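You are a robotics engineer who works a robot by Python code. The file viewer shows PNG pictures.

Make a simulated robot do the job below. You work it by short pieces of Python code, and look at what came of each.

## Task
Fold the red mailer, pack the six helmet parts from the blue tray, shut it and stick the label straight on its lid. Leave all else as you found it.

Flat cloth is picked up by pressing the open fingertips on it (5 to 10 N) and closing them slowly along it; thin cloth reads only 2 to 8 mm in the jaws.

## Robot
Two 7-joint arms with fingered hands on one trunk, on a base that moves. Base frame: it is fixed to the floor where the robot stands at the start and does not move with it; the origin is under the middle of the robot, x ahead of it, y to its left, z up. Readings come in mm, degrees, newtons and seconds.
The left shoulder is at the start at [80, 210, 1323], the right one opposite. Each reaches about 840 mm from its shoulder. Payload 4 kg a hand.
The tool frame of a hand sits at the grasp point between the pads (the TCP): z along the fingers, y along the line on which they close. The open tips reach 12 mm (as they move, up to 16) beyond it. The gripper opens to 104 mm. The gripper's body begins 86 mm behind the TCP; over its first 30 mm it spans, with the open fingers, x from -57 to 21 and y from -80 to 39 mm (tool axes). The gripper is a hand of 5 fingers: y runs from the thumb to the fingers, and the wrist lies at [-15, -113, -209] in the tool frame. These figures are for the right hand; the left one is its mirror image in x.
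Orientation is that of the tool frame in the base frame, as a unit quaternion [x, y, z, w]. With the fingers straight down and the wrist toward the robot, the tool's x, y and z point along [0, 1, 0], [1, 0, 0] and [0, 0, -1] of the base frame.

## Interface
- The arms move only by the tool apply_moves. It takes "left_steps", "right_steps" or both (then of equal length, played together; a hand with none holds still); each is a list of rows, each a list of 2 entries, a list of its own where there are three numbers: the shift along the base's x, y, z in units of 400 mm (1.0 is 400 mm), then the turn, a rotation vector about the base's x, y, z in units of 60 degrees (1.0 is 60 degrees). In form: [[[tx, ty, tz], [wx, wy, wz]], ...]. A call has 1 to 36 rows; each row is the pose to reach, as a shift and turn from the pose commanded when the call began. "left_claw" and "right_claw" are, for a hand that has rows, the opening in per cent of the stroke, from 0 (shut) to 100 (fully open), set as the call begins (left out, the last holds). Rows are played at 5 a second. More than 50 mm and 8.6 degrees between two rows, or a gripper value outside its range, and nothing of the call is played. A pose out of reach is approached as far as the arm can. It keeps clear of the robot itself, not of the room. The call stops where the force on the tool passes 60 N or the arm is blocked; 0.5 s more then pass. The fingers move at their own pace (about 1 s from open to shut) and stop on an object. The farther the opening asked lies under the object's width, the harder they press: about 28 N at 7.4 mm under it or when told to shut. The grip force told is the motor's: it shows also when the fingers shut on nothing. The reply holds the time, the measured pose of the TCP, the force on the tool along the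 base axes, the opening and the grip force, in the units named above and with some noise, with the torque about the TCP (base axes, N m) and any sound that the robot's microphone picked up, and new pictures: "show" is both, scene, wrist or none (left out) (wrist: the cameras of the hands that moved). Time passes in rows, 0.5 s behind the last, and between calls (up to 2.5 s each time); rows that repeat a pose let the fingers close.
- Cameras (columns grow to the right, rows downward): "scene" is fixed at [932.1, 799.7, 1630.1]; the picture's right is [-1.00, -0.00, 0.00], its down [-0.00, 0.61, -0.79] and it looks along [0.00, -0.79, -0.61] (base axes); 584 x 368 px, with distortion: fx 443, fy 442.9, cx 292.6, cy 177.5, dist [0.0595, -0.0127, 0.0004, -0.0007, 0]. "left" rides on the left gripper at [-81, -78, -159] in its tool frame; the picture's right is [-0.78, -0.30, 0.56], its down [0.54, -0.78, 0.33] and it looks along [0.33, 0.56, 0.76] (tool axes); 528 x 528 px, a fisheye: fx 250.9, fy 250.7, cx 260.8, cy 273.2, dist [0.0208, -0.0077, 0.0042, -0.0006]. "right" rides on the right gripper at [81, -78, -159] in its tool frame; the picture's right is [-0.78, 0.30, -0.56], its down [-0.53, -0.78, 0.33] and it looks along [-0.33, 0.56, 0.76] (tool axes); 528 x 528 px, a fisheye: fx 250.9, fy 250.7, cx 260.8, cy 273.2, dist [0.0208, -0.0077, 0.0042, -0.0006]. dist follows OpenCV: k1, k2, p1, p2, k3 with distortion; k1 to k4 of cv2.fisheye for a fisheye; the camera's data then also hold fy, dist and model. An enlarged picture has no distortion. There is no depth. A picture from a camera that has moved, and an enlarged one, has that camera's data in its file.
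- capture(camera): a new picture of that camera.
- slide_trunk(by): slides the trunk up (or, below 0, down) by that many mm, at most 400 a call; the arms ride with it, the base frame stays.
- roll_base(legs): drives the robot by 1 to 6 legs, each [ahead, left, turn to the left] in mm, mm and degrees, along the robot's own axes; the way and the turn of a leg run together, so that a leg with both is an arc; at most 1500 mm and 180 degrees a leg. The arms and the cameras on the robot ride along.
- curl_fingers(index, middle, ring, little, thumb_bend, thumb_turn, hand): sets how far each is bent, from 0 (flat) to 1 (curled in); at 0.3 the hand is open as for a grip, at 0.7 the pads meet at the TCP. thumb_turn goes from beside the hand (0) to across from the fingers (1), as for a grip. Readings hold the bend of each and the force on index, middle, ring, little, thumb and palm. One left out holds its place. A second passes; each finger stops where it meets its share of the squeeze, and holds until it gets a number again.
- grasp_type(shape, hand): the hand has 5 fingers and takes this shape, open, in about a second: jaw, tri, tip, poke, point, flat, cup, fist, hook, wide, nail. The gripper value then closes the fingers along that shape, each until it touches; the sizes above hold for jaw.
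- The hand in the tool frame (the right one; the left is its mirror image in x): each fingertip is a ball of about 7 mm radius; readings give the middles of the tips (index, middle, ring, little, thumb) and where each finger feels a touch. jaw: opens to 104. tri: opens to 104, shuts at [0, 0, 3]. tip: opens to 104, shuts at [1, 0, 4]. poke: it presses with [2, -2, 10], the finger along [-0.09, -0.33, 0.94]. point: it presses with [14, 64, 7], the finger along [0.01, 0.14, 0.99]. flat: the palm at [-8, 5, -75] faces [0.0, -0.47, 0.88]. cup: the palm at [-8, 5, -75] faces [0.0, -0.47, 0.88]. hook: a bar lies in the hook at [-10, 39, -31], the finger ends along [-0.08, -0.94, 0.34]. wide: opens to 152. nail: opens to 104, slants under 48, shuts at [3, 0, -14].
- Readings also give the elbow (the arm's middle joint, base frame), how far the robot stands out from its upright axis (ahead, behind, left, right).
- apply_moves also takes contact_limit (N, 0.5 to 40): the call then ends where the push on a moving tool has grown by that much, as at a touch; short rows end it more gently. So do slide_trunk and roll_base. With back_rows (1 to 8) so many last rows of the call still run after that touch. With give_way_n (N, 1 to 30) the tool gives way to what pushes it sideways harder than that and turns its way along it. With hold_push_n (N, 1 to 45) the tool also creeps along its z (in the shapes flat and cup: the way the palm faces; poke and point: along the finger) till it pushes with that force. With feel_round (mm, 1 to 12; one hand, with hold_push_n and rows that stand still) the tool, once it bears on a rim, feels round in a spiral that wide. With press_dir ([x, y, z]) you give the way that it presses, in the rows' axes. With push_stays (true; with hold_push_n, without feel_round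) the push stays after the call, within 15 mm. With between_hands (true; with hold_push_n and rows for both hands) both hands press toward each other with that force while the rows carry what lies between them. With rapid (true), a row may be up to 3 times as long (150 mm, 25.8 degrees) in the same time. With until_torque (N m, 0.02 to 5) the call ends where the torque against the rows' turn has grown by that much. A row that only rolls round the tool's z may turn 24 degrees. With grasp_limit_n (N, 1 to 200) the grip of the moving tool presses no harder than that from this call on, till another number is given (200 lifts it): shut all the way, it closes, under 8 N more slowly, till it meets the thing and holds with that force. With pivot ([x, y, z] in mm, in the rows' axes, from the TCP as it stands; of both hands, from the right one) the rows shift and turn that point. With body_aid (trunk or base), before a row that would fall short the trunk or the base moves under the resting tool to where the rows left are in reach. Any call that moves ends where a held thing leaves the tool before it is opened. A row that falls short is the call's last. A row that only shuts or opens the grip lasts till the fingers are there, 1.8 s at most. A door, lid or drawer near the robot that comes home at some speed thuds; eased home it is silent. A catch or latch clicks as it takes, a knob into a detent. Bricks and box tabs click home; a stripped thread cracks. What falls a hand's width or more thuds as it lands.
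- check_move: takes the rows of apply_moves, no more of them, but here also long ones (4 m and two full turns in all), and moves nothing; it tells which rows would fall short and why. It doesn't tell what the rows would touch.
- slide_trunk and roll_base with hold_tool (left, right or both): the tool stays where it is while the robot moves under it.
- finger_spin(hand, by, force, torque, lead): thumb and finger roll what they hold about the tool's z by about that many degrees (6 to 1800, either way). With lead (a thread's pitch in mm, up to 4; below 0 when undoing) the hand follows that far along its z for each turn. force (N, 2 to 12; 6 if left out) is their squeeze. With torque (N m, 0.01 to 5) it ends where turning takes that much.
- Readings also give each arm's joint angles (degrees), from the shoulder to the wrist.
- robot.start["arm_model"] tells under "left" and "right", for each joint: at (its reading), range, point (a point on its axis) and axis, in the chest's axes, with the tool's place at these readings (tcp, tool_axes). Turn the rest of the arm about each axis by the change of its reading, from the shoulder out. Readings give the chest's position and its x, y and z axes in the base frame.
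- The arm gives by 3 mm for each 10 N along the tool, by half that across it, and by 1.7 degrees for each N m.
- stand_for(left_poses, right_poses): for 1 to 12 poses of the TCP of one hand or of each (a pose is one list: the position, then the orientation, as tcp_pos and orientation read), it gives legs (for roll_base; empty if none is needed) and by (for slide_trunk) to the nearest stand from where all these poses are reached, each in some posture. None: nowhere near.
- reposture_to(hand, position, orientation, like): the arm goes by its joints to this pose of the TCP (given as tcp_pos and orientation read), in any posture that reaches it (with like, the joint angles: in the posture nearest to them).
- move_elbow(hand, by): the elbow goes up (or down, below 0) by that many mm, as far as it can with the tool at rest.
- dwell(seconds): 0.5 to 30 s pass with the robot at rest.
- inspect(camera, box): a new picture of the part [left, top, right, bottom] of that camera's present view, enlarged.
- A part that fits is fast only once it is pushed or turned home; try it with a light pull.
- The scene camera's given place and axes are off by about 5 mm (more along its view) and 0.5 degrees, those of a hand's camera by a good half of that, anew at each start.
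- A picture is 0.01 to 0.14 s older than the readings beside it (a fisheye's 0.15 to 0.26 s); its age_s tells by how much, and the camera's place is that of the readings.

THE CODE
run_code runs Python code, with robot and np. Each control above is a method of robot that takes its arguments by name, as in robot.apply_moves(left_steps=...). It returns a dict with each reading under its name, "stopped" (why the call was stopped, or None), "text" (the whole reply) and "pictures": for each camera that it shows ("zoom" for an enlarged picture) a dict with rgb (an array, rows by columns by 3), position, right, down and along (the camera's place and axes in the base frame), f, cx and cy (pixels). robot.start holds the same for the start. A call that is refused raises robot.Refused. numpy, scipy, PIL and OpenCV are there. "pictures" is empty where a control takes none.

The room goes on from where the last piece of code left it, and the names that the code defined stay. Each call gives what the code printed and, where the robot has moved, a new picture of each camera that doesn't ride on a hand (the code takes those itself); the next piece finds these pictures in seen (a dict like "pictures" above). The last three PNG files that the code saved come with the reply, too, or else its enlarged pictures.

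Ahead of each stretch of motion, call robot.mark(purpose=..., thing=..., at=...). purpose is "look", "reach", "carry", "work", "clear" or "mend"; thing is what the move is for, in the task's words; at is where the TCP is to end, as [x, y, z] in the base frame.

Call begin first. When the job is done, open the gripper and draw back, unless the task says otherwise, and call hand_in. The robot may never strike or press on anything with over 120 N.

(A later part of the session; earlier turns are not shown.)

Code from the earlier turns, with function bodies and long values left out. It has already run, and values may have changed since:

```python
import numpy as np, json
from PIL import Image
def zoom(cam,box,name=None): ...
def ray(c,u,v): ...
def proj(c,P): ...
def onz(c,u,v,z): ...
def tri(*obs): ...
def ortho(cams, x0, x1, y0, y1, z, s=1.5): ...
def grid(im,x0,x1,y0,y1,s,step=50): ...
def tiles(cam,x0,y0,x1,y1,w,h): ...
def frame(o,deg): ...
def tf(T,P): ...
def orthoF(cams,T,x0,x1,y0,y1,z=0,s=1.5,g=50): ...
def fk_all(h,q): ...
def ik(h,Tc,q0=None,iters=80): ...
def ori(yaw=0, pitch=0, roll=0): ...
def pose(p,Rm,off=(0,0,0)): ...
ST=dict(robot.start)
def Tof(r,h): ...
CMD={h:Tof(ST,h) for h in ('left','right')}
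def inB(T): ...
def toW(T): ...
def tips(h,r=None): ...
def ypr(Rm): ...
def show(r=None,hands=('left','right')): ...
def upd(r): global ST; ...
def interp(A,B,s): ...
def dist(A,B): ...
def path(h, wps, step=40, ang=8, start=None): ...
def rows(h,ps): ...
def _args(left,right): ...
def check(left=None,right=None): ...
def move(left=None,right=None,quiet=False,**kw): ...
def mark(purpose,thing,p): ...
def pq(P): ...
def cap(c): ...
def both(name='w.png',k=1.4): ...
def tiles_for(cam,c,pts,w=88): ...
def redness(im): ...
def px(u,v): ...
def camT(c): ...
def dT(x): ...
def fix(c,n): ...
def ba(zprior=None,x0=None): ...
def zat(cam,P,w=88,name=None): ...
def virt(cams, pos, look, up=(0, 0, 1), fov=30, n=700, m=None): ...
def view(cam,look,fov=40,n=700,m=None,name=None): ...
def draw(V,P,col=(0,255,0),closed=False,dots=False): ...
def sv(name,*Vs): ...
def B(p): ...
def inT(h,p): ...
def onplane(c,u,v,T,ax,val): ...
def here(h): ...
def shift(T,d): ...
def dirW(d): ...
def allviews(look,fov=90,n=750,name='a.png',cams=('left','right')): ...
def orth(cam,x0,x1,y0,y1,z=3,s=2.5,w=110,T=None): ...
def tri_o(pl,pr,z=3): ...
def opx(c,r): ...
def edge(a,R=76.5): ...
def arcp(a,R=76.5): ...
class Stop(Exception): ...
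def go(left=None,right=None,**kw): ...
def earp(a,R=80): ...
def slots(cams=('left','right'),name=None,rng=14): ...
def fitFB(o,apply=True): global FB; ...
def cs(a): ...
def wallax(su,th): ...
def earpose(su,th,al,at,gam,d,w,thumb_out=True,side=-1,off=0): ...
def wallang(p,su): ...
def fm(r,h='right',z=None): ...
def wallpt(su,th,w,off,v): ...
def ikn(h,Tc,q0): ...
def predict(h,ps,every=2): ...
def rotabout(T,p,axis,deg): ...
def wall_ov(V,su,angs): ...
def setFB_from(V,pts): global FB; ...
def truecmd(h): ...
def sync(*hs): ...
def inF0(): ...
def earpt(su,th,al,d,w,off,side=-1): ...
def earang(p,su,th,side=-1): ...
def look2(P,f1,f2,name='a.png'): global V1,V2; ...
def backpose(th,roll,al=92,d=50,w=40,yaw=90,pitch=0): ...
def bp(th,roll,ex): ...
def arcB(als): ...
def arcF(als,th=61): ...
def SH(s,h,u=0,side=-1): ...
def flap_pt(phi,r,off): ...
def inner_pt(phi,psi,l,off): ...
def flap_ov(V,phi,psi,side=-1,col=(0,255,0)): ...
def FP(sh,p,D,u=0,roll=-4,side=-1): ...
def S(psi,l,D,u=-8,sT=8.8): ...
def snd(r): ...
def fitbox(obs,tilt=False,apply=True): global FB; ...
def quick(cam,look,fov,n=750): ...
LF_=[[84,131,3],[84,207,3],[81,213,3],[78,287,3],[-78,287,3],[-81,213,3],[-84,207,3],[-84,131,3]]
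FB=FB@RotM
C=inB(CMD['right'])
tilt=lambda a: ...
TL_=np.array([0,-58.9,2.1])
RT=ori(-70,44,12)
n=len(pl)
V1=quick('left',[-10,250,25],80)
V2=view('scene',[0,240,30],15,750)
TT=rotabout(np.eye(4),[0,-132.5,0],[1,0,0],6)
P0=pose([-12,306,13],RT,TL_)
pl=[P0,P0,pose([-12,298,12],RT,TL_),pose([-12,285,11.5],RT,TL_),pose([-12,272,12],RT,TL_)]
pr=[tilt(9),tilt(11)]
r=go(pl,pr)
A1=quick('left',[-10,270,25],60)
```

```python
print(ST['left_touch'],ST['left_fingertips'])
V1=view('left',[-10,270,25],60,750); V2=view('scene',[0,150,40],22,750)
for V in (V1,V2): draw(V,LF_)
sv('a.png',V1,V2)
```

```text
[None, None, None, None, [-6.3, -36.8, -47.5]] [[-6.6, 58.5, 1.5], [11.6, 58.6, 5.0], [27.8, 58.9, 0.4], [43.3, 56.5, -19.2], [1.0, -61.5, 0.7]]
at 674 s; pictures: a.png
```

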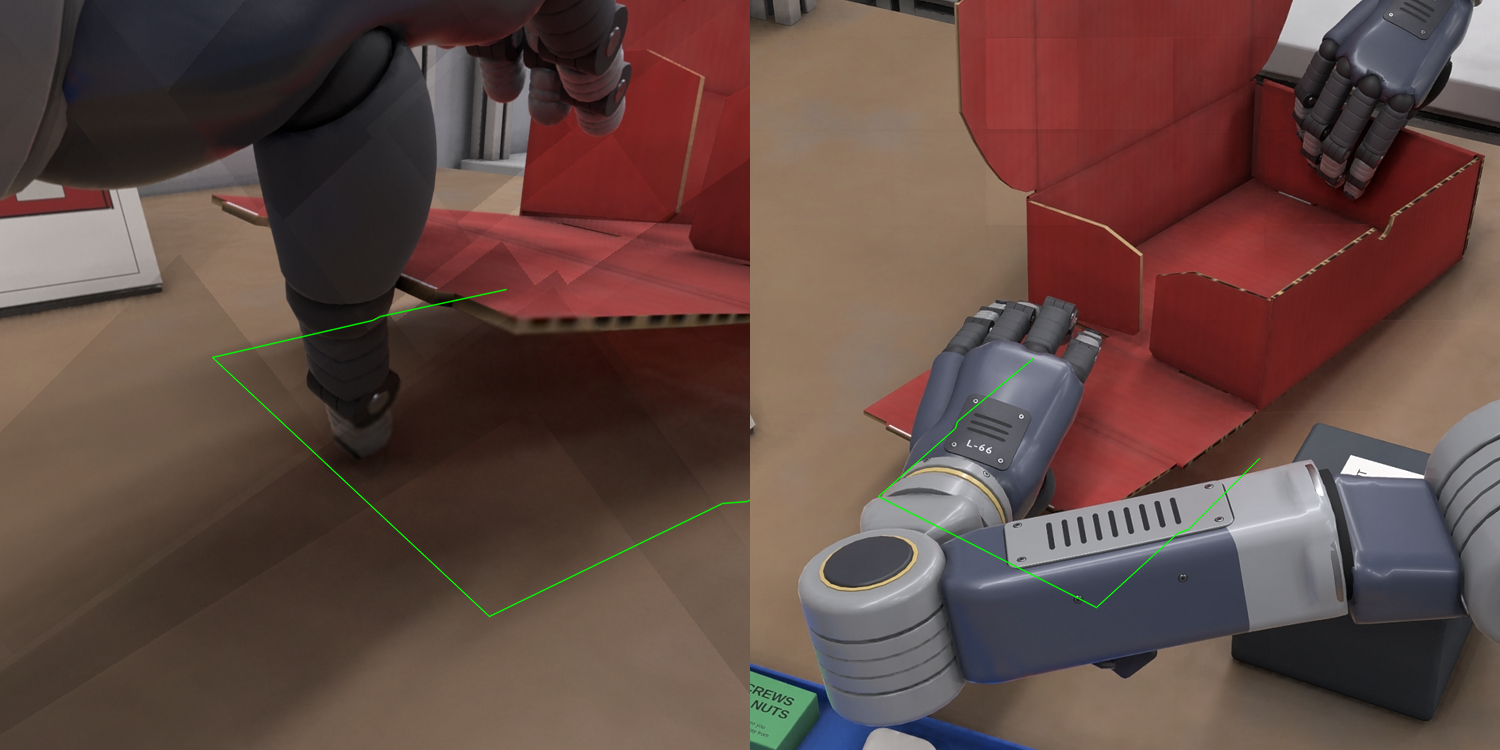

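```python
pl=[pose([-12,277,16],RT,TL_),pose([-12,278,22],RT,TL_),pose([-12,277,30],RT,TL_)]+[pose(SH(*flap_pt(ph,rr,10.5),-11,1),ori(-70-8*ph/90,44,12),TL_) for ph,rr in ((22,142),(32,140),(42,140),(52,140))]
pr=[tilt(7),tilt(3.5),shift(tilt(0),[0,0,-2]),shift(tilt(-1),[0,0,-4])]
mark('work','left side flap of the mailer (raise and crease it)',pose(SH(*inner_pt(90,85,58,9),-4,1),ori(-84,18,10),TL_))
r=go(pl,pr); print(tips('left')[4],r.get('left_touch'))
V1=view('left',[0,150,50],75,750); V2=view('scene',[0,130,50],18,750)
for V in (V1,V2): flap_ov(V,53,0,1); wall_ov(V,-1,[89])
sv('a.png',V1,V2)
```

```text
!! off right 6.0 1.1
t 676.8 stopped: None []
  left tcp [ -9.2 184.9 144.2] ypr [-75.1  43.8  11.6] F [0.5 1.1 0. ] gap 91.6 grip 0.1 ff [0.0, 0.0, 0.1, 0.1, 1.1, 0.1] q [11.3, 9.0, 21.3, 91.4, 80.4, -109.6, -94.5]
  right tcp [   0.3 -125.8   32.4] ypr [ 97.6  -1.3 -14.2] F [-0.3 -5.2 15.1] gap 2.9 grip 28.0 ff [16.3, 6.2, 2.9, 0.1, 30.0, 0.1] q [61.8, 75.9, -123.5, 97.6, -74.3, 31.5, 99.0]
[-12.7 225.1 105.5] [None, None, None, None, [-1.9, -48.4, 1.9]]
at 689 s; pictures: scene, a.png
```

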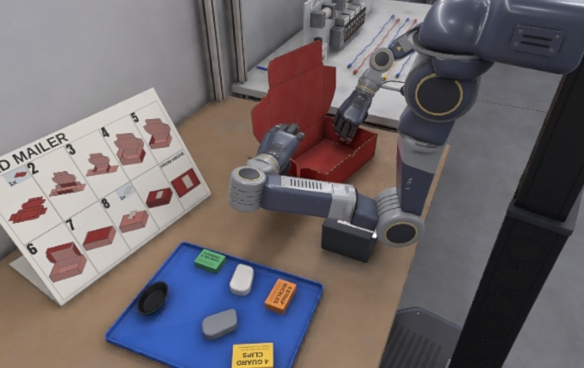

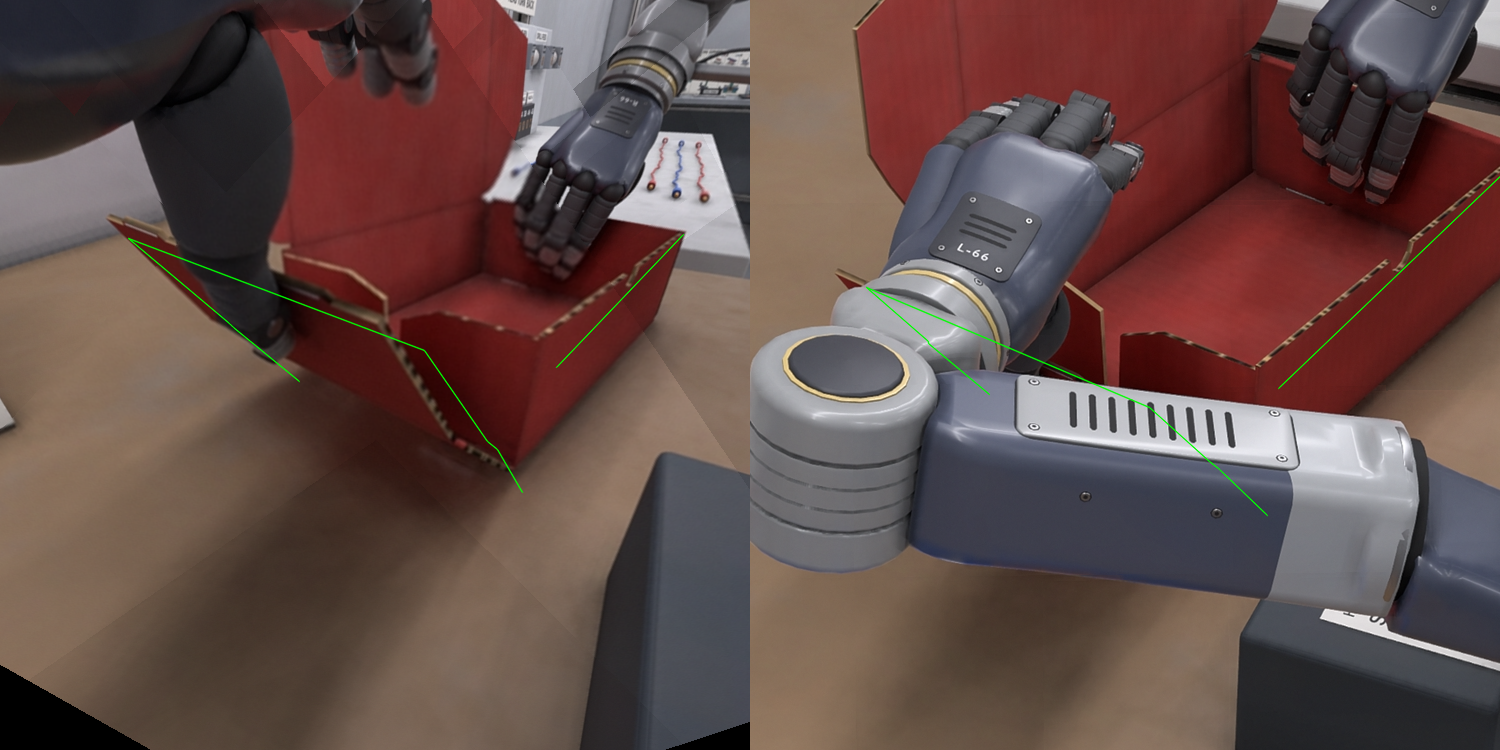

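```python
C=inB(CMD['right'])
pr=[rotabout(C,[0,-128,33],[1,0,0],a) for a in (-2,-4,-4.5)]
pl=[pose(SH(*flap_pt(ph,140,9),-3,1),ori(-70-12*ph/90,p,12),TL_) for ph,p in ((61,44),(71,44),(81,43),(90,42))]
r=go(pl,pr); print(tips('left')[4],r.get('left_touch'))
V1=view('left',[0,131,60],75,750); V2=view('right',[0,128,60],40,750); V3=view('scene',[0,30,50],20,1100,750)
for V in (V1,V2,V3): flap_ov(V,90,0,1); wall_ov(V,-1,[89])
sv('a.png',V1,V2); sv('b.png',V3)
```

```text
!! off right 5.8 1.2
t 692.7 stopped: None []
  left tcp [ -5.3  97.1 182.7] ypr [-82.4  41.9  11.5] F [ 0.4  1.9 -0.7] gap 91.9 grip 0.1 ff [0.0, 0.0, 0.0, 0.1, 0.9, 0.0] q [1.3, 10.1, 14.0, 98.7, 79.5, -101.2, -84.9]
  right tcp [   1.1 -124.5   31.9] ypr [ 98.2  -5.6 -13.6] F [ 1.3 -1.8 15.9] gap 3.7 grip 28.1 ff [19.1, 6.4, 2.1, 0.1, 29.2, 0.1] q [56.4, 80.3, -126.3, 99.3, -79.9, 27.9, 110.0]
[ -2.5 138.1 145.1] [None, None, None, None, [-0.3, -51.6, 7.5]]
at 717 s; pictures: scene, a.png, b.png
```

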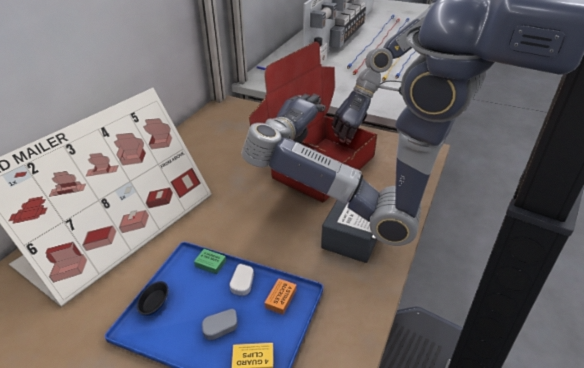

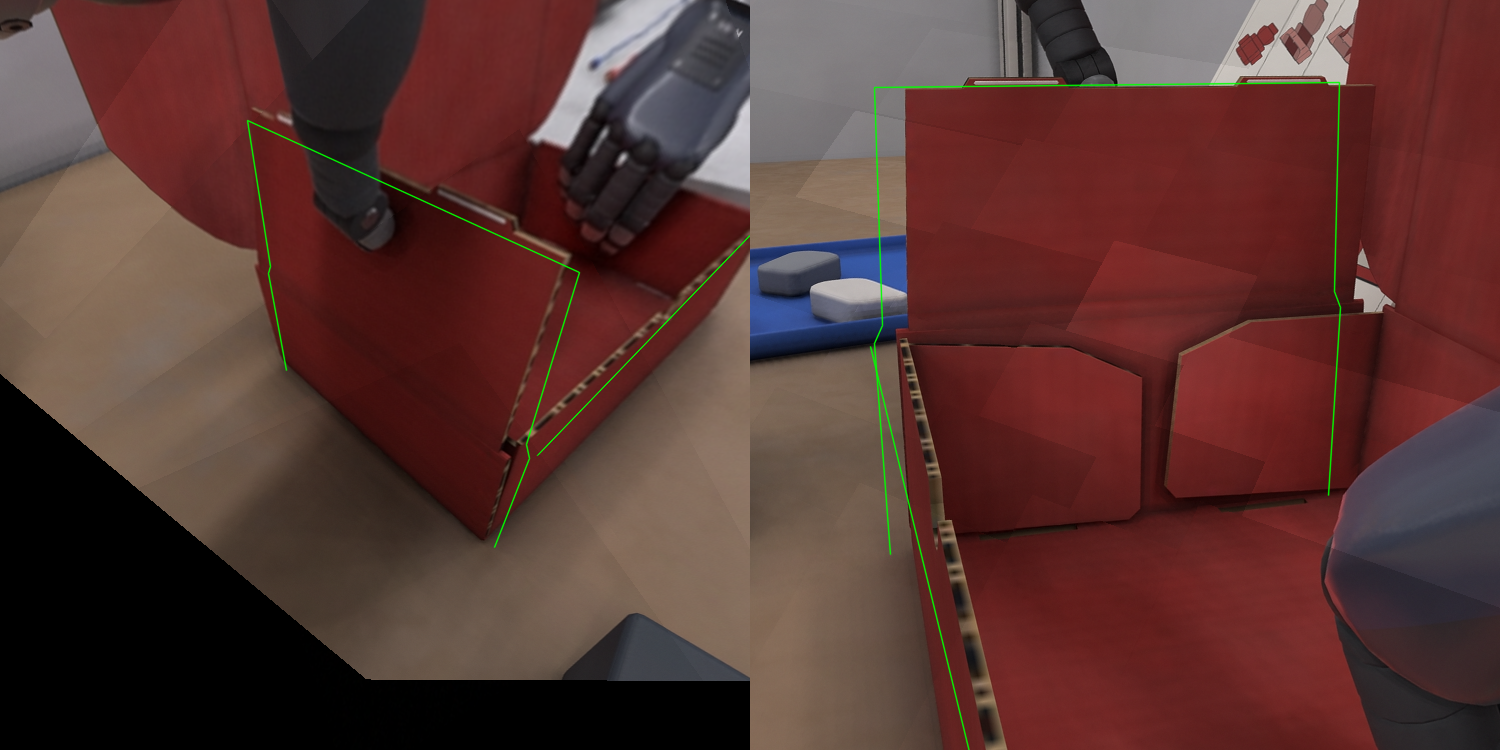

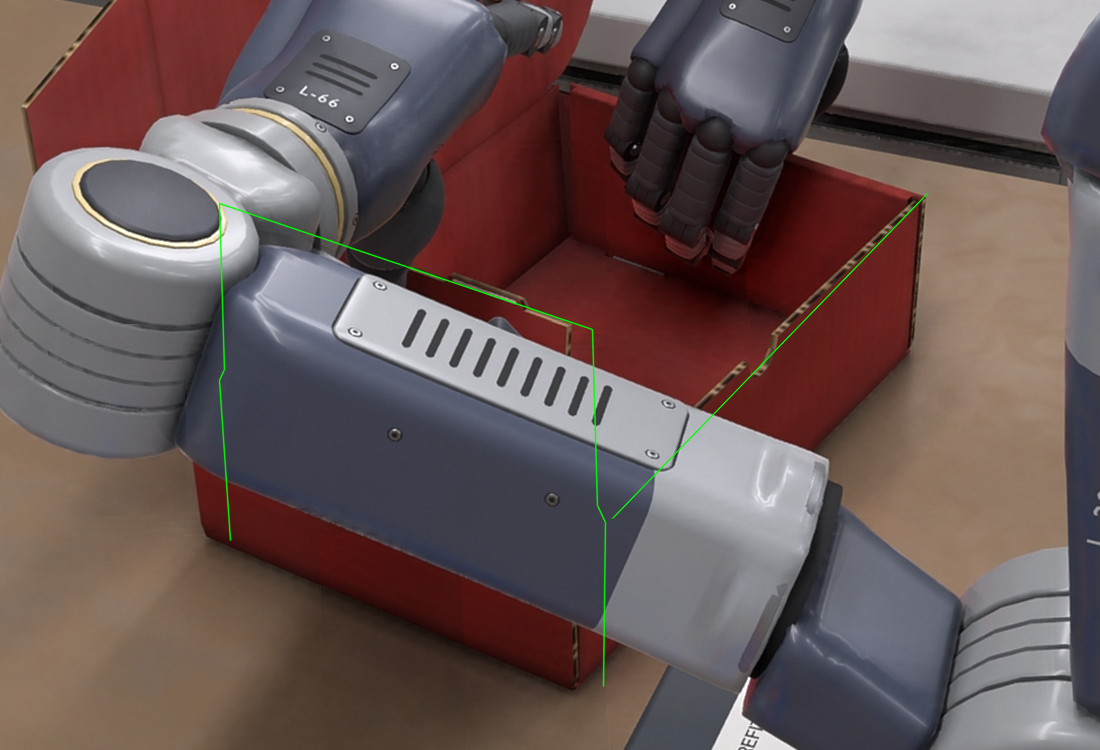

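```python
obs=[(V1,(-84,132.5,1),(486,540)),(V1,(84,132.5,1),(288,371)),(V3,(-84,132.5,1),(575,690)),(V3,(84,132.5,1),(207,535)),(V3,(-85.5,-132.5,1),(911,352)),(V2,(-84,129.5,77.5),(147,331)),(V2,(84,129.5,77.5),(613,300))]
fitbox(obs); print(inF0()); print(tips('left')[4])
over=[pose(SH(*(inner_pt(90,ps_,58,9)+[0,3*(1-ps_/90)]),-4,1),ori(-84,42-24*ps_/90,12),TL_) for ps_ in range(15,91,15)]
r=go(over,None); show(r,['right']); print(tips('left')[4])
V1=view('left',[0,110,50],80,750); V2=view('right',[0,110,60],40,750)
for V in (V1,V2): flap_ov(V,90,90,1)
sv('a.png',V1,V2)
```

```text
fit [ 3.7  0.7 -1.3] res [-4.5  1.8 -5.5 -3.6  2.3 -1.   3.6  0.3  1.7 -3.4 -0.9  3.3 -1.4  2.7]
(array([-52.3, -20. ,  -3.5]), np.float64(-2.7))
[ -9.2 137.2 145.1]
t 720.2 stopped: None []
  left tcp [ -3.   13.2 110.7] ypr [-84.2  17.6  11.1] F [0.3 0.4 2.5] gap 91.6 grip 0.1 ff [0.1, 0.0, 0.0, 0.0, 1.9, 0.0] q [-11.9, 11.0, 0.5, 100.0, 50.1, -85.7, -74.2]
t 720.2 stopped: None []
  right tcp [  -1.3 -124.3   31.8] ypr [ 99.6  -5.6 -13.4] F [-0.2 -0.7 14.7] gap 2.7 grip 28.1 ff [17.5, 5.5, 3.8, 0.0, 27.0, 0.0] q [56.3, 80.3, -126.3, 99.2, -79.7, 28.0, 109.9]
[-4.4 67.8 93.1]
at 733 s; pictures: scene, a.png
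```

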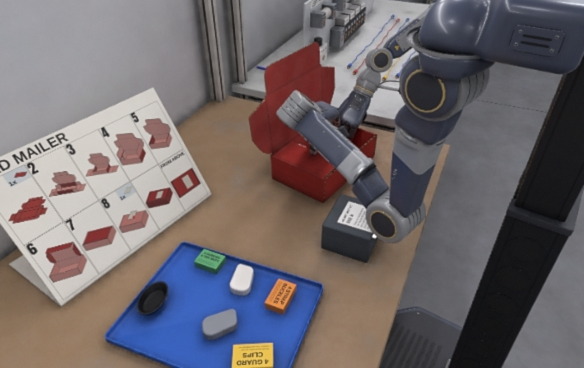

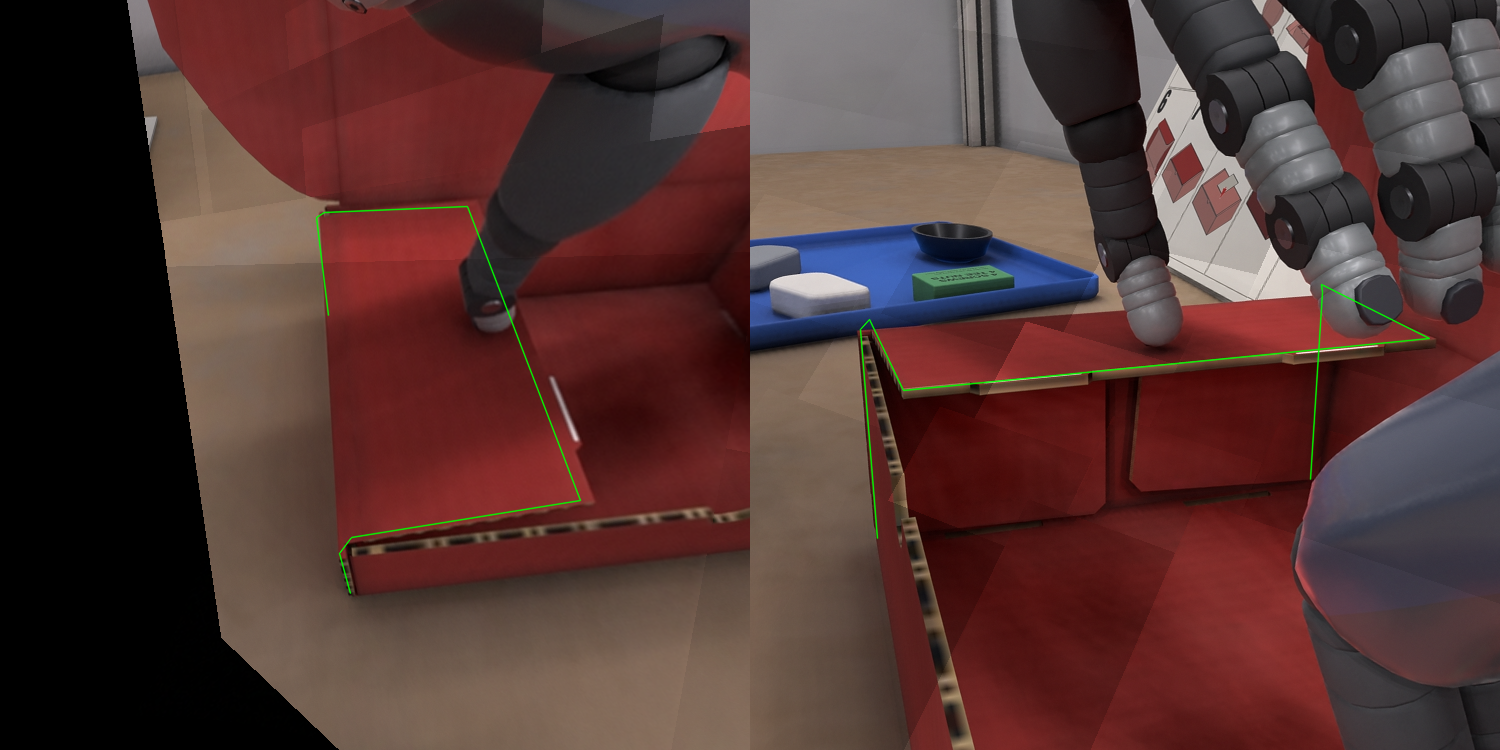

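```python
st=((90,76,22),(88,62,27),(78,55,33),(66,50,39),(54,45,42),(46,40,43))
ps=[pose(SH(*inner_pt(ph,ps_,55,9),-6,1),ori(-82,p,11),TL_) for ph,ps_,p in st]
end=pose(SH(130,95,-12,1),ori(-80,43,10),TL_)
ps+=path('left',[(end,32)],start=ps[-1])
def FL(sh,p,D,u=-8,yaw=-89,roll=3): return pose(SH(sh[0],sh[1],u,1),ori(yaw,p,roll),[0,D/2,3.5])
st2=((50,50,44,-81,9),(63,52,44,-82,8),(76,55,44,-84,7),(87,60,42,-86,5),(90,74,37,-88,4),(90,88,32,-89,3),(90,98,34,-89,3),(90,107,35,-89,3))
ps2=path('left',[(FL((72,158),43,82,-6,-80,10),30),(FL((66,120),44,82,-6,-80,10),25)],start=end)+[FL(inner_pt(ph,ps_,54,9),p,82,-8,yw,rl) for ph,ps_,p,yw,rl in st2]
check(ps+ps2,None); predict('left',ps+ps2,3)
mark('reach','inner wall of the left flap (with the fingers)',end)
r=go(ps,None); print(tips('left'))
V1=quick('left',[0,170,70],80); V2=view('right',[0,150,70],35,750)
for V in (V1,V2): flap_ov(V,50,50,1)
sv('a.png',V1,V2)
```

```text
every row is in reach
left fingertips at the last pose, as now bent (base frame): [[867.0, -168.0, 964.0], [880.0, -179.0, 963.0], [894.0, -188.0, 967.0], [914.0, -186.0, 982.0], [929.0, -96.0, 899.0]]
2 [ -3.  11.   9. 100.  69. -96. -81.] elbow [-310.  222.  149.] wrist [-42. 272. 276.] 0.0
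5 [   9.   15.   17.   88.   80. -112.  -92.] elbow [-288.  232.  153.] wrist [-39. 380. 234.] 0.0
8 [  30.   18.    3.   79.   81. -115.  -97.] elbow [-285.  264.  156.] wrist [-50. 441. 213.] 3.8
11 [  37.   19.   -5.   69.   81. -114. -106.] elbow [-288.  277.  157.] wrist [-44. 453. 168.] 0.0
14 [  29.   15.   -9.   76.   83. -107.  -99.] elbow [-300.  257.  152.] wrist [-26. 378. 175.] 0.0
17 [  23.   15.  -14.   79.   73. -101.  -93.] elbow [-294.  256.  153.] wrist [ -2. 317. 192.] 0.0
19 [  23.   15.  -14.   73.   75. -100.  -99.] elbow [-295.  255.  153.] wrist [ -2. 321. 160.] 0.0
t 738.3 stopped: None []
  left tcp [-12.  219.6 136.7] ypr [-80.3  42.6   9.4] F [ 0.5 -0.2  0.1] gap 96.7 grip 0.0 ff [0.1, 0.2, 0.0, 0.0, 0.0, 0.0] q [33.1, 17.5, -0.8, 80.2, 82.5, -115.4, -95.9]
[[-17.2 174.  173.6]
 [  1.3 174.7 174.1]
 [ 16.  180.2 180.3]
 [ 26.5 197.2 195.5]
 [-12.3 262.4  96.2]]
at 744 s; pictures: scene, a.png
```

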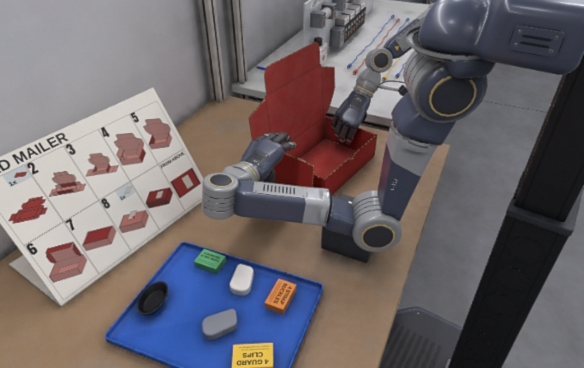

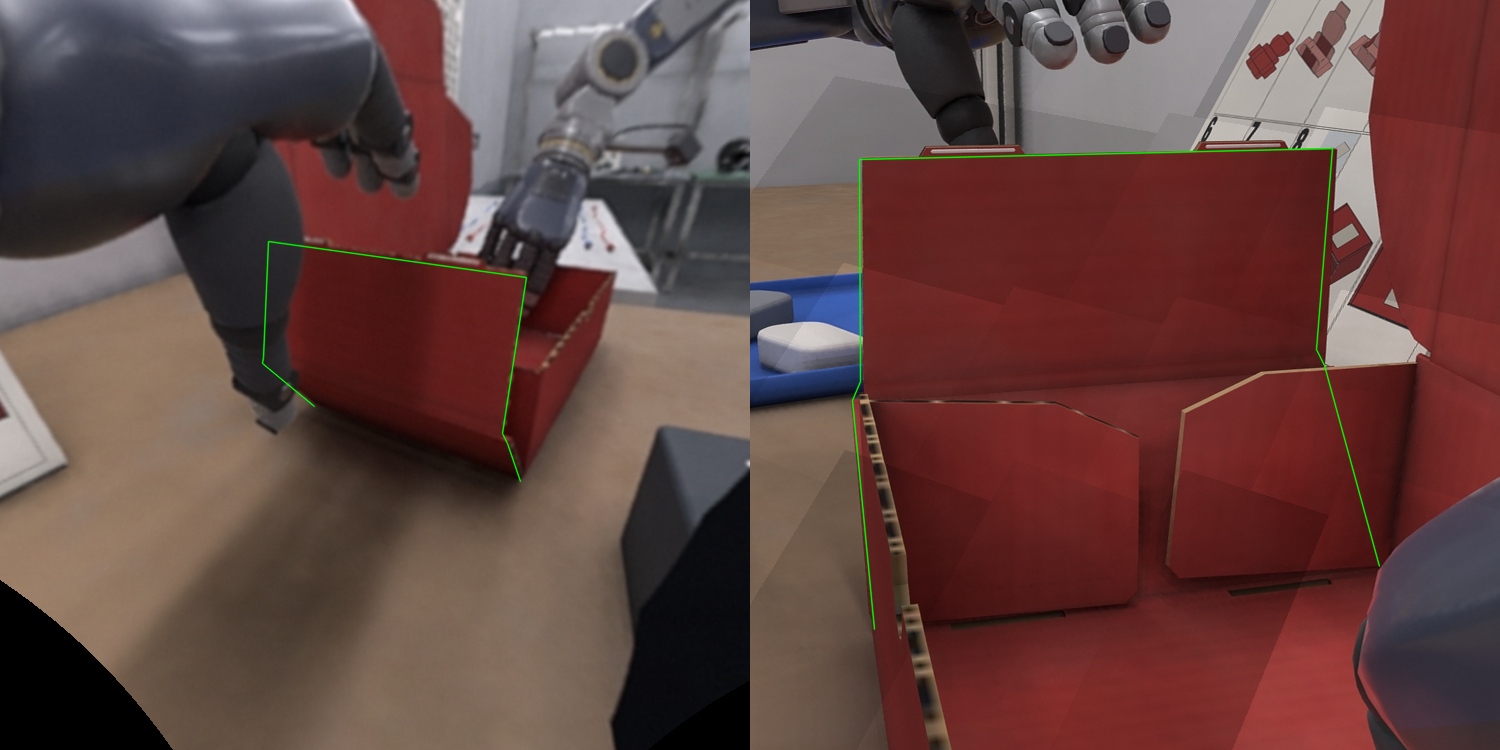

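```python
mark('work','inner wall of the left flap (roll it over the ears)',FL((-15,28),3,23))
r=go(ps2,None,left_claw=66); print(tips('left'),r.get('left_touch')); show(r,['right'])
V1=view('left',[-30,115,50],80,750); V2=view('right',[0,110,50],40,750)
for V in (V1,V2): flap_ov(V,90,105,1)
sv('a.png',V1,V2)
```

```text
t 746.4 stopped: None []
  left tcp [ -8.3 109.6  54. ] ypr [-89.4  35.1   2.3] F [-0.5 -0.3  3.1] gap 68.8 grip 0.0 ff [1.6, 1.2, 0.0, 0.0, 0.1, 0.0] q [24.8, 15.4, -17.0, 72.8, 75.8, -99.5, -98.2]
[[-15.   73.1  75.4]
 [  2.1  73.1  74.7]
 [ 20.2  75.2  78.7]
 [ 32.8  82.3  90.1]
 [ -8.  141.7  27.5]] [[-6.0, 37.8, 8.2], [10.7, 38.4, 8.3], None, None, None]
t 746.4 stopped: None []
  right tcp [  -0.4 -124.1   31.9] ypr [ 99.5  -5.7 -13.6] F [ 0.8  1.1 13.9] gap 2.7 grip 27.8 ff [19.0, 5.6, 3.3, 0.0, 28.0, 0.0] q [56.3, 80.3, -126.4, 99.2, -79.9, 27.9, 109.9]
at 746 s; pictures: scene, a.png
```

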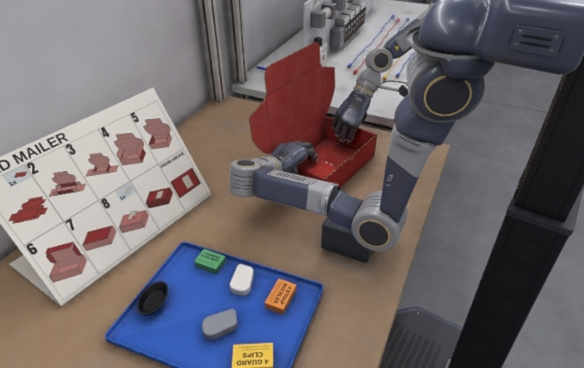

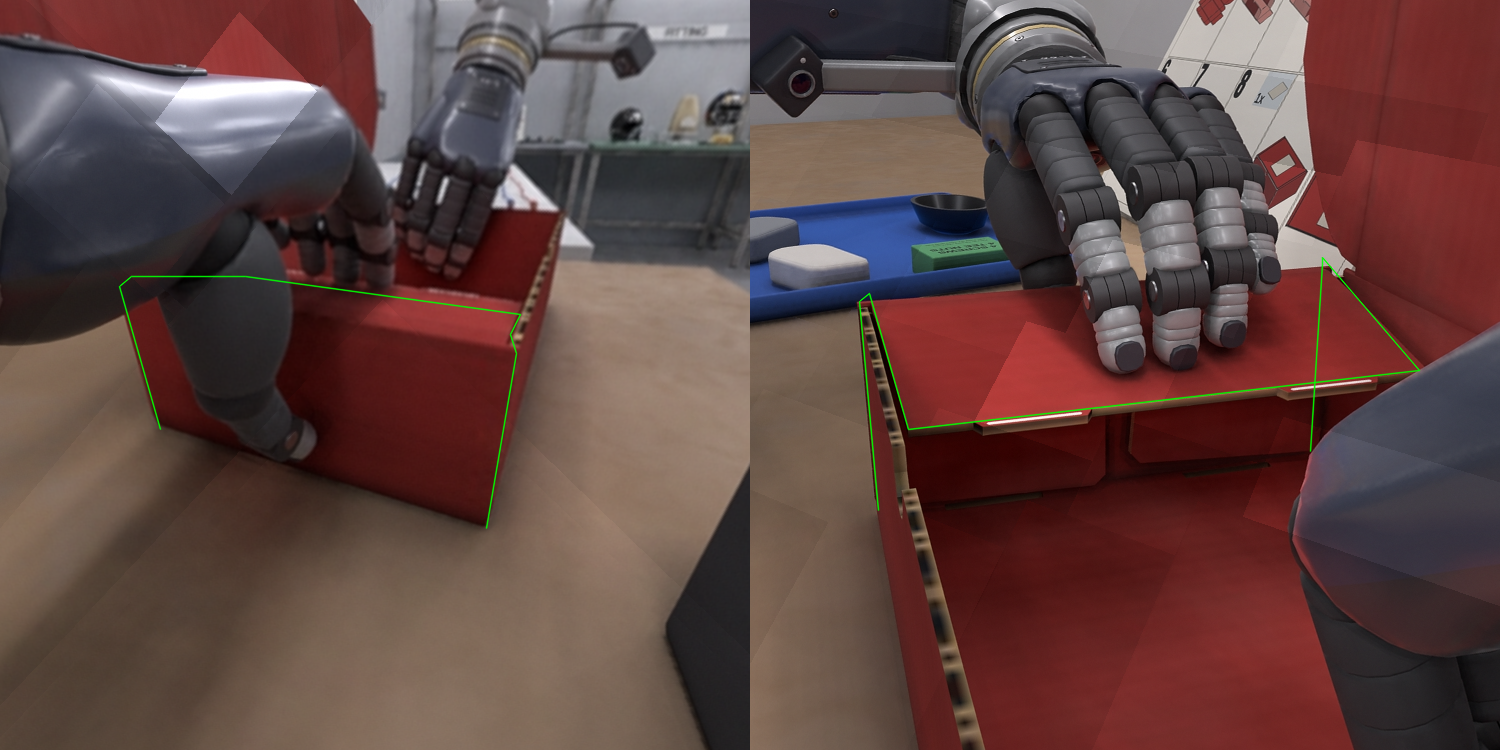

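```python
def SL(psi,l,D,sT=8.8):
    F=inner_pt(90,psi,l,9); p=np.degrees(np.arccos(np.clip((sT-F[0])/D,-1,1))); return FL(F,p,D)
r=go(path('left',[SL(128,52,63.5)],step=8),None,left_claw=46,grasp_limit_n=12); print(tips('left')[[0,4]])
r=go(path('left',[SL(150,47,46)],step=4),None,left_claw=22); print(tips('left')[[0,4]])
P4=pose(SH(-2,40,-8,1),ori(-89,0,2))
r=move(path('left',[P4],step=2.5)+[P4]*4,None,left_claw=0,grasp_limit_n=28); print(tips('left'),r.get('left_touch')); show(r,['right']); snd(r)
V1=view('left',[-60,125,60],60,750); V2=view('right',[0,125,35],30,750)
sv('a.png',V1,V2)
```

```text
t 747.5 stopped: None []
  left tcp [ -8.9 110.6  50.6] ypr [-89.   16.8   2.3] F [ 0.5 -0.6  1.4] gap 52.8 grip 5.0 ff [1.9, 1.0, 0.0, 0.0, 2.0, 0.0] q [22.6, 14.6, -21.2, 85.3, 59.7, -97.0, -86.9]
[[-14.5  75.7  56.6]
 [ -8.3 141.2  38.6]]
t 748.7 stopped: None []
  left tcp [ -8.3 114.9  45.4] ypr [-89.    4.    2.3] F [-0.9 -1.5  1.4] gap 40.5 grip 5.1 ff [1.9, 0.9, 0.0, 0.0, 1.7, 0.1] q [19.9, 15.7, -25.0, 89.9, 47.9, -96.8, -79.7]
[[-12.8  86.1  42.9]
 [ -8.7 140.   40.9]]
t 751.2 stopped: None []
  left tcp [ -8.4 126.3  41.9] ypr [-89.1  -0.1   1.2] F [ 1.5 -4.2  0.4] gap 22.8 grip 20.6 ff [9.8, 5.1, 0.1, 0.3, 11.6, 0.0] q [19.8, 16.8, -25.8, 89.7, 44.6, -98.3, -78.4]
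[[-13.7 108.   37.5]
 [  3.3 107.6  39.4]
 [ 18.3 107.1  44. ]
 [ 34.4 111.   54.6]
 [ -8.3 137.6  40.7]] [[-6.2, 14.0, 4.9], [11.1, 15.0, 4.7], None, [43.8, 11.6, -10.9], [-0.1, -6.6, 0.6]]
t 751.2 stopped: None []
  right tcp [  -0.6 -124.    31.6] ypr [ 99.5  -5.5 -13.5] F [ 1.   2.9 13.4] gap 2.7 grip 28.2 ff [19.8, 6.1, 3.9, 0.0, 27.4, 0.1] q [56.3, 80.2, -126.4, 99.3, -79.9, 27.8, 110.0]
SOUND: []
at 752 s; pictures: scene, a.png
```

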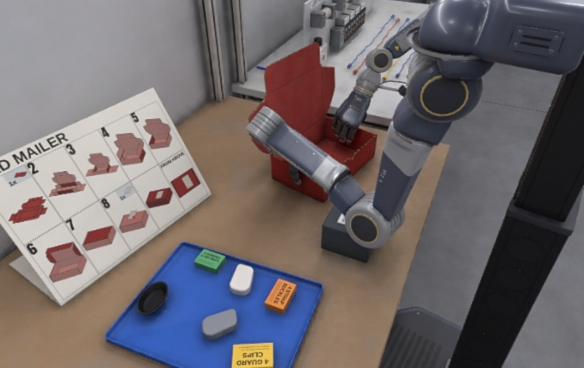

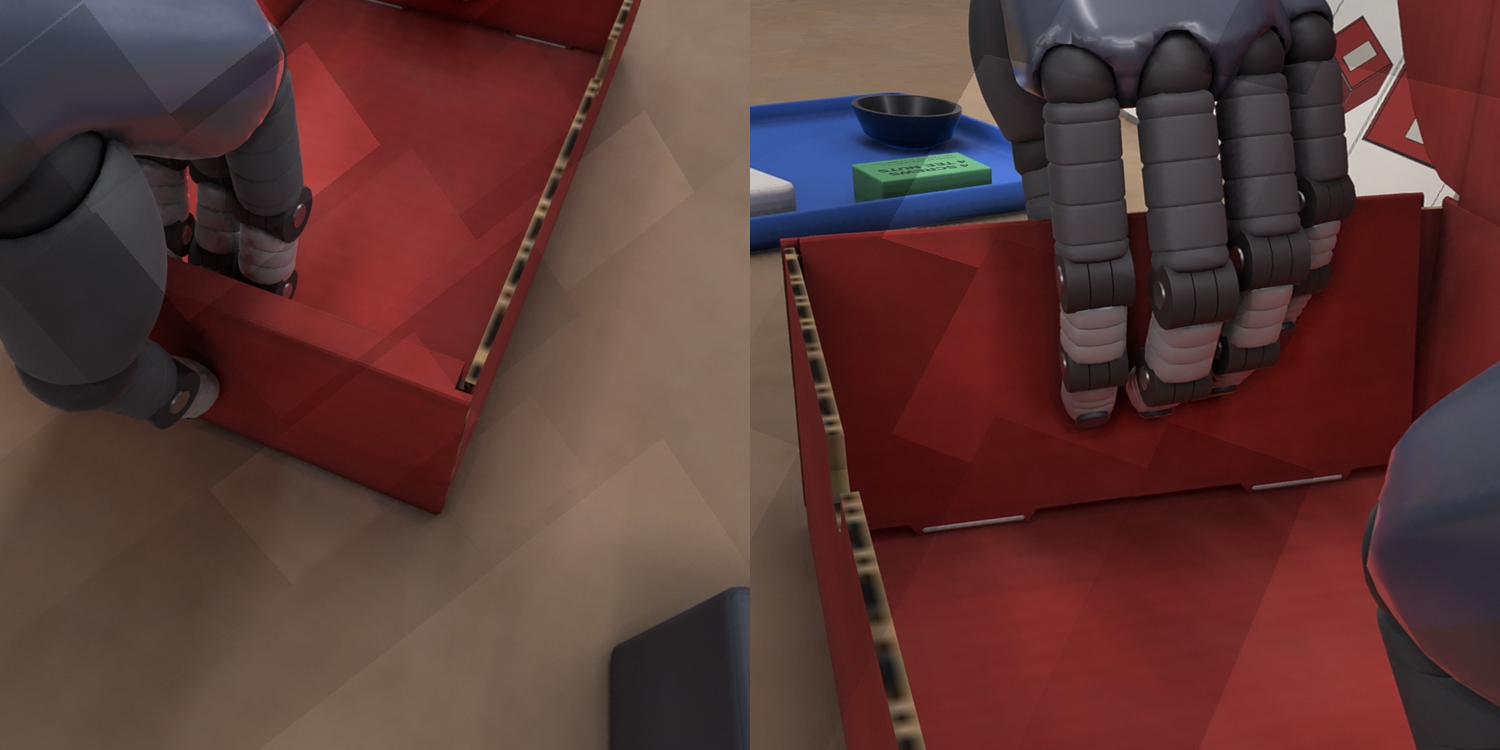

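```python
P5=pose(SH(0,46,-8,1),ori(-89,0,2))
r=move(path('left',[P5],step=2)+[P5]*4,None); print(tips('left'),r.get('left_touch')); show(r,['right']); snd(r)
V1=view('right',[-40,122,8],12,750); V2=view('right',[40,122,8],12,750)
sv('a.png',V1,V2)
```

```text
t 753.9 stopped: None []
  left tcp [ -8.4 129.7  44.6] ypr [-89.4  -0.2   1.1] F [ 0.3 -2.2 -0.4] gap 10.3 grip 27.8 ff [12.5, 6.4, 1.6, 2.4, 20.4, 0.0] q [20.0, 17.2, -25.7, 90.2, 44.8, -99.3, -78.3]
[[-13.7 118.5  41.7]
 [  2.6 117.6  41.9]
 [ 20.  116.7  46.3]
 [ 34.8 117.8  57.6]
 [ -8.9 137.1  43.5]] [[-5.3, 5.3, 3.4], [10.6, 6.9, 3.2], [28.6, 6.7, -1.3], [42.6, 8.3, -11.6], [0.1, -2.5, 0.6]]
t 753.9 stopped: None []
  right tcp [  -0.6 -124.6   31.5] ypr [ 99.5  -5.5 -13.5] F [ 0.5 -0.1 13.4] gap 2.7 grip 28.0 ff [19.3, 6.1, 3.3, 0.1, 28.0, 0.0] q [56.4, 80.2, -126.4, 99.3, -79.8, 27.8, 109.9]
SOUND: []
at 754 s; pictures: scene, a.png
```

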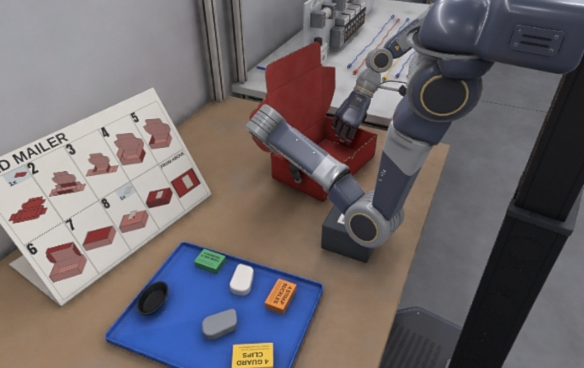

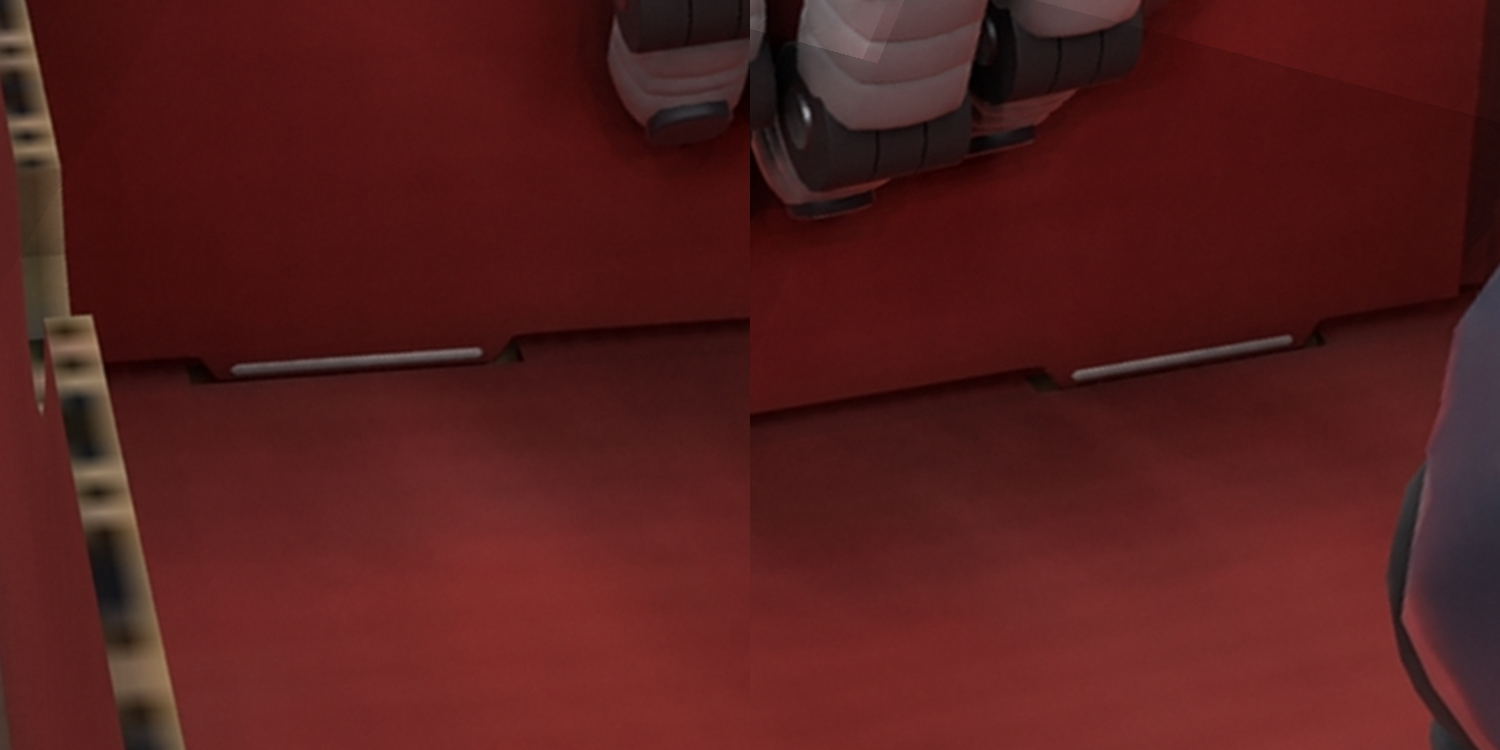

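```python
P6=pose(SH(-1,35,-8,1),ori(-89,0,2))
r=go(path('left',[P6],step=3.5)+[P6],None); snd(r); t=tips('left'); vw=(t[0][1]+t[1][1])/4+t[4][1]/2; print('wall centre v',vw)
P7=pose([-8,vw,39],ori(-89,0,2))
r=go([P6,interp(P6,P7,.5),P7],None,left_claw=26); snd(r); print(r['left_finger forces'])
assert max(r['left_finger forces'])<0.8
up=pose([-3,vw+0.5,98],ori(-89,0,1)); top=pose([1,vw+3,98],ori(-90,0,0)); dn=pose([1,vw+3,93.5],ori(-90,0,0))
mark('work','top of the left wall (press the tabs home)',dn)
r=go(path('left',[(up,24)]),None)
r=go([top,top,dn],None,left_claw=0); print(tips('left'))
r=move([dn]*8,None,hold_push_n=25,press_dir=[0,0,-1]); snd(r); print(tips('left'),r.get('left_touch')); show(r,['right'])
V1=view('right',[0,122,40],30,750); V2=view('left',[0,-122,40],35,750)
sv('a.png',V1,V2)
```

```text
!! off left 5.2 0.6
t 755.1 stopped: None []
  left tcp [ -7.8 131.2  40.1] ypr [-89.4  -0.    1.6] F [-1.9 -0.3 10.7] gap 10.2 grip 28.1 ff [12.8, 7.5, 1.7, 1.8, 23.9, 0.0] q [20.1, 16.7, -25.6, 89.7, 44.5, -98.4, -79.2]
SOUND: []
wall centre v 129.76685932487774
t 758.3 stopped: None []
  left tcp [ -7.7 130.4  39.3] ypr [-88.8  -0.2   1.3] F [ 0.3 -0.3 -0.5] gap 27.6 grip 0.3 ff [0.0, 0.1, 0.0, 0.0, 0.0, 0.1] q [20.0, 16.5, -25.6, 89.7, 44.3, -98.2, -78.9]
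SOUND: []
[0.0, 0.1, 0.0, 0.0, 0.0, 0.1]
t 759.3 stopped: None []
  left tcp [ -5.8 130.9  98.3] ypr [-89.    0.    0.3] F [-0.3 -0.1  0.5] gap 27.6 grip 0.1 ff [0.0, 0.0, 0.0, 0.0, 0.0, 0.0] q [18.4, 22.6, -24.2, 94.4, 48.5, -106.2, -70.2]
t 760.3 stopped: None []
  left tcp [  1.  133.8  94.5] ypr [-90.   -0.1  -0.7] F [ 1.2 -0.9  0.7] gap 2.8 grip 0.1 ff [0.1, 0.0, 0.0, 0.0, 0.0, 0.0] q [18.3, 24.0, -24.2, 91.6, 49.0, -106.2, -71.6]
[[ -4.4 127.5  89. ]
 [ 11.4 126.   90.2]
 [ 27.8 122.9  94.4]
 [ 43.9 125.7 105.8]
 [  0.1 144.3  91.1]]
t 762.1 stopped: None [('heard', 'click, click')]
  left tcp [  1.2 130.   89.9] ypr [-90.    0.5  -0.2] F [-0.7 -4.8 25. ] gap 0.0 grip 27.9 ff [38.8, 0.0, 0.1, 0.0, 0.1, 0.0] q [18.2, 23.8, -24.2, 90.8, 49.3, -105.0, -72.5]
SOUND: ['heard: click, click']
[[ -5.  129.   87.1]
 [ 12.7 126.5  86.5]
 [ 28.  125.6  89.8]
 [ 44.3 124.5 101.2]
 [  3.2 130.8  90.2]] [[-3.3, 2.1, 8.5], None, None, None, None]
t 762.1 stopped: None [('heard', 'click, click')]
  right tcp [  -0.8 -124.4   31.4] ypr [ 99.4  -5.3 -13.6] F [ 2.6  3.  12.1] gap 3.1 grip 28.2 ff [19.6, 5.9, 3.5, 0.0, 26.5, 0.0] q [56.2, 80.0, -126.3, 98.9, -79.7, 27.9, 109.8]
at 762 s; pictures: scene, a.png
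```

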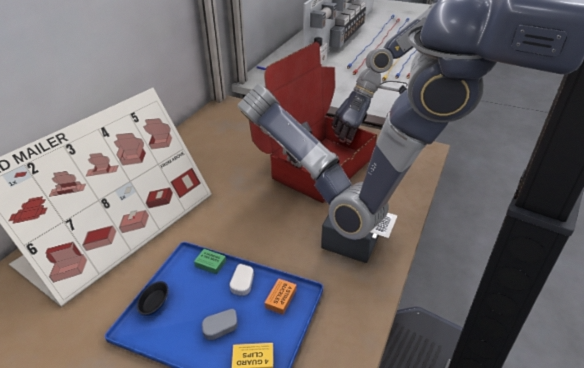

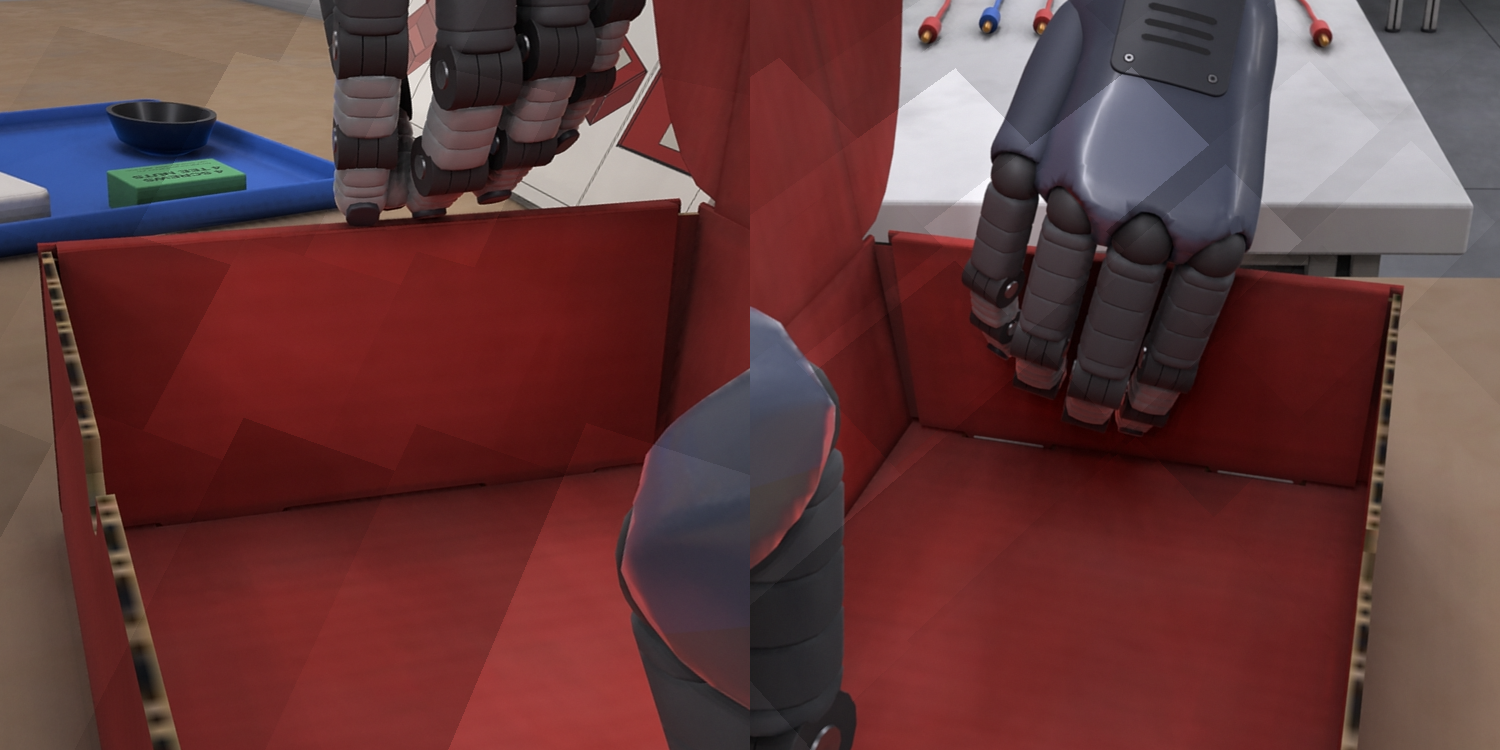

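```python
Sc=fix(cap('scene'),'scene')
PX={'green':(208,260),'white':(241,279),'orange':(280,296),'grey':(219,323),'yellow':(254,356),'black':(152,298)}
PV={}
for k,p in PX.items():
    c=onplane(Sc,*p,FB,2,15); PV[k]=view('scene',c,7.5,600); print(k,c.round(0))
Image.fromarray(np.vstack([np.hstack([PV[k]['rgb'] for k in ('green','white','orange')]),np.hstack([PV[k]['rgb'] for k in ('black','grey','yellow')])])).save('a.png')
```

```text
green [  4. 458.  15.]
white [-89. 454.  15.]
orange [-181.  440.   15.]
grey [-126.  557.   15.]
yellow [-223.  568.   15.]
black [ 22. 595.  15.]
at 762 s; pictures: a.png
```

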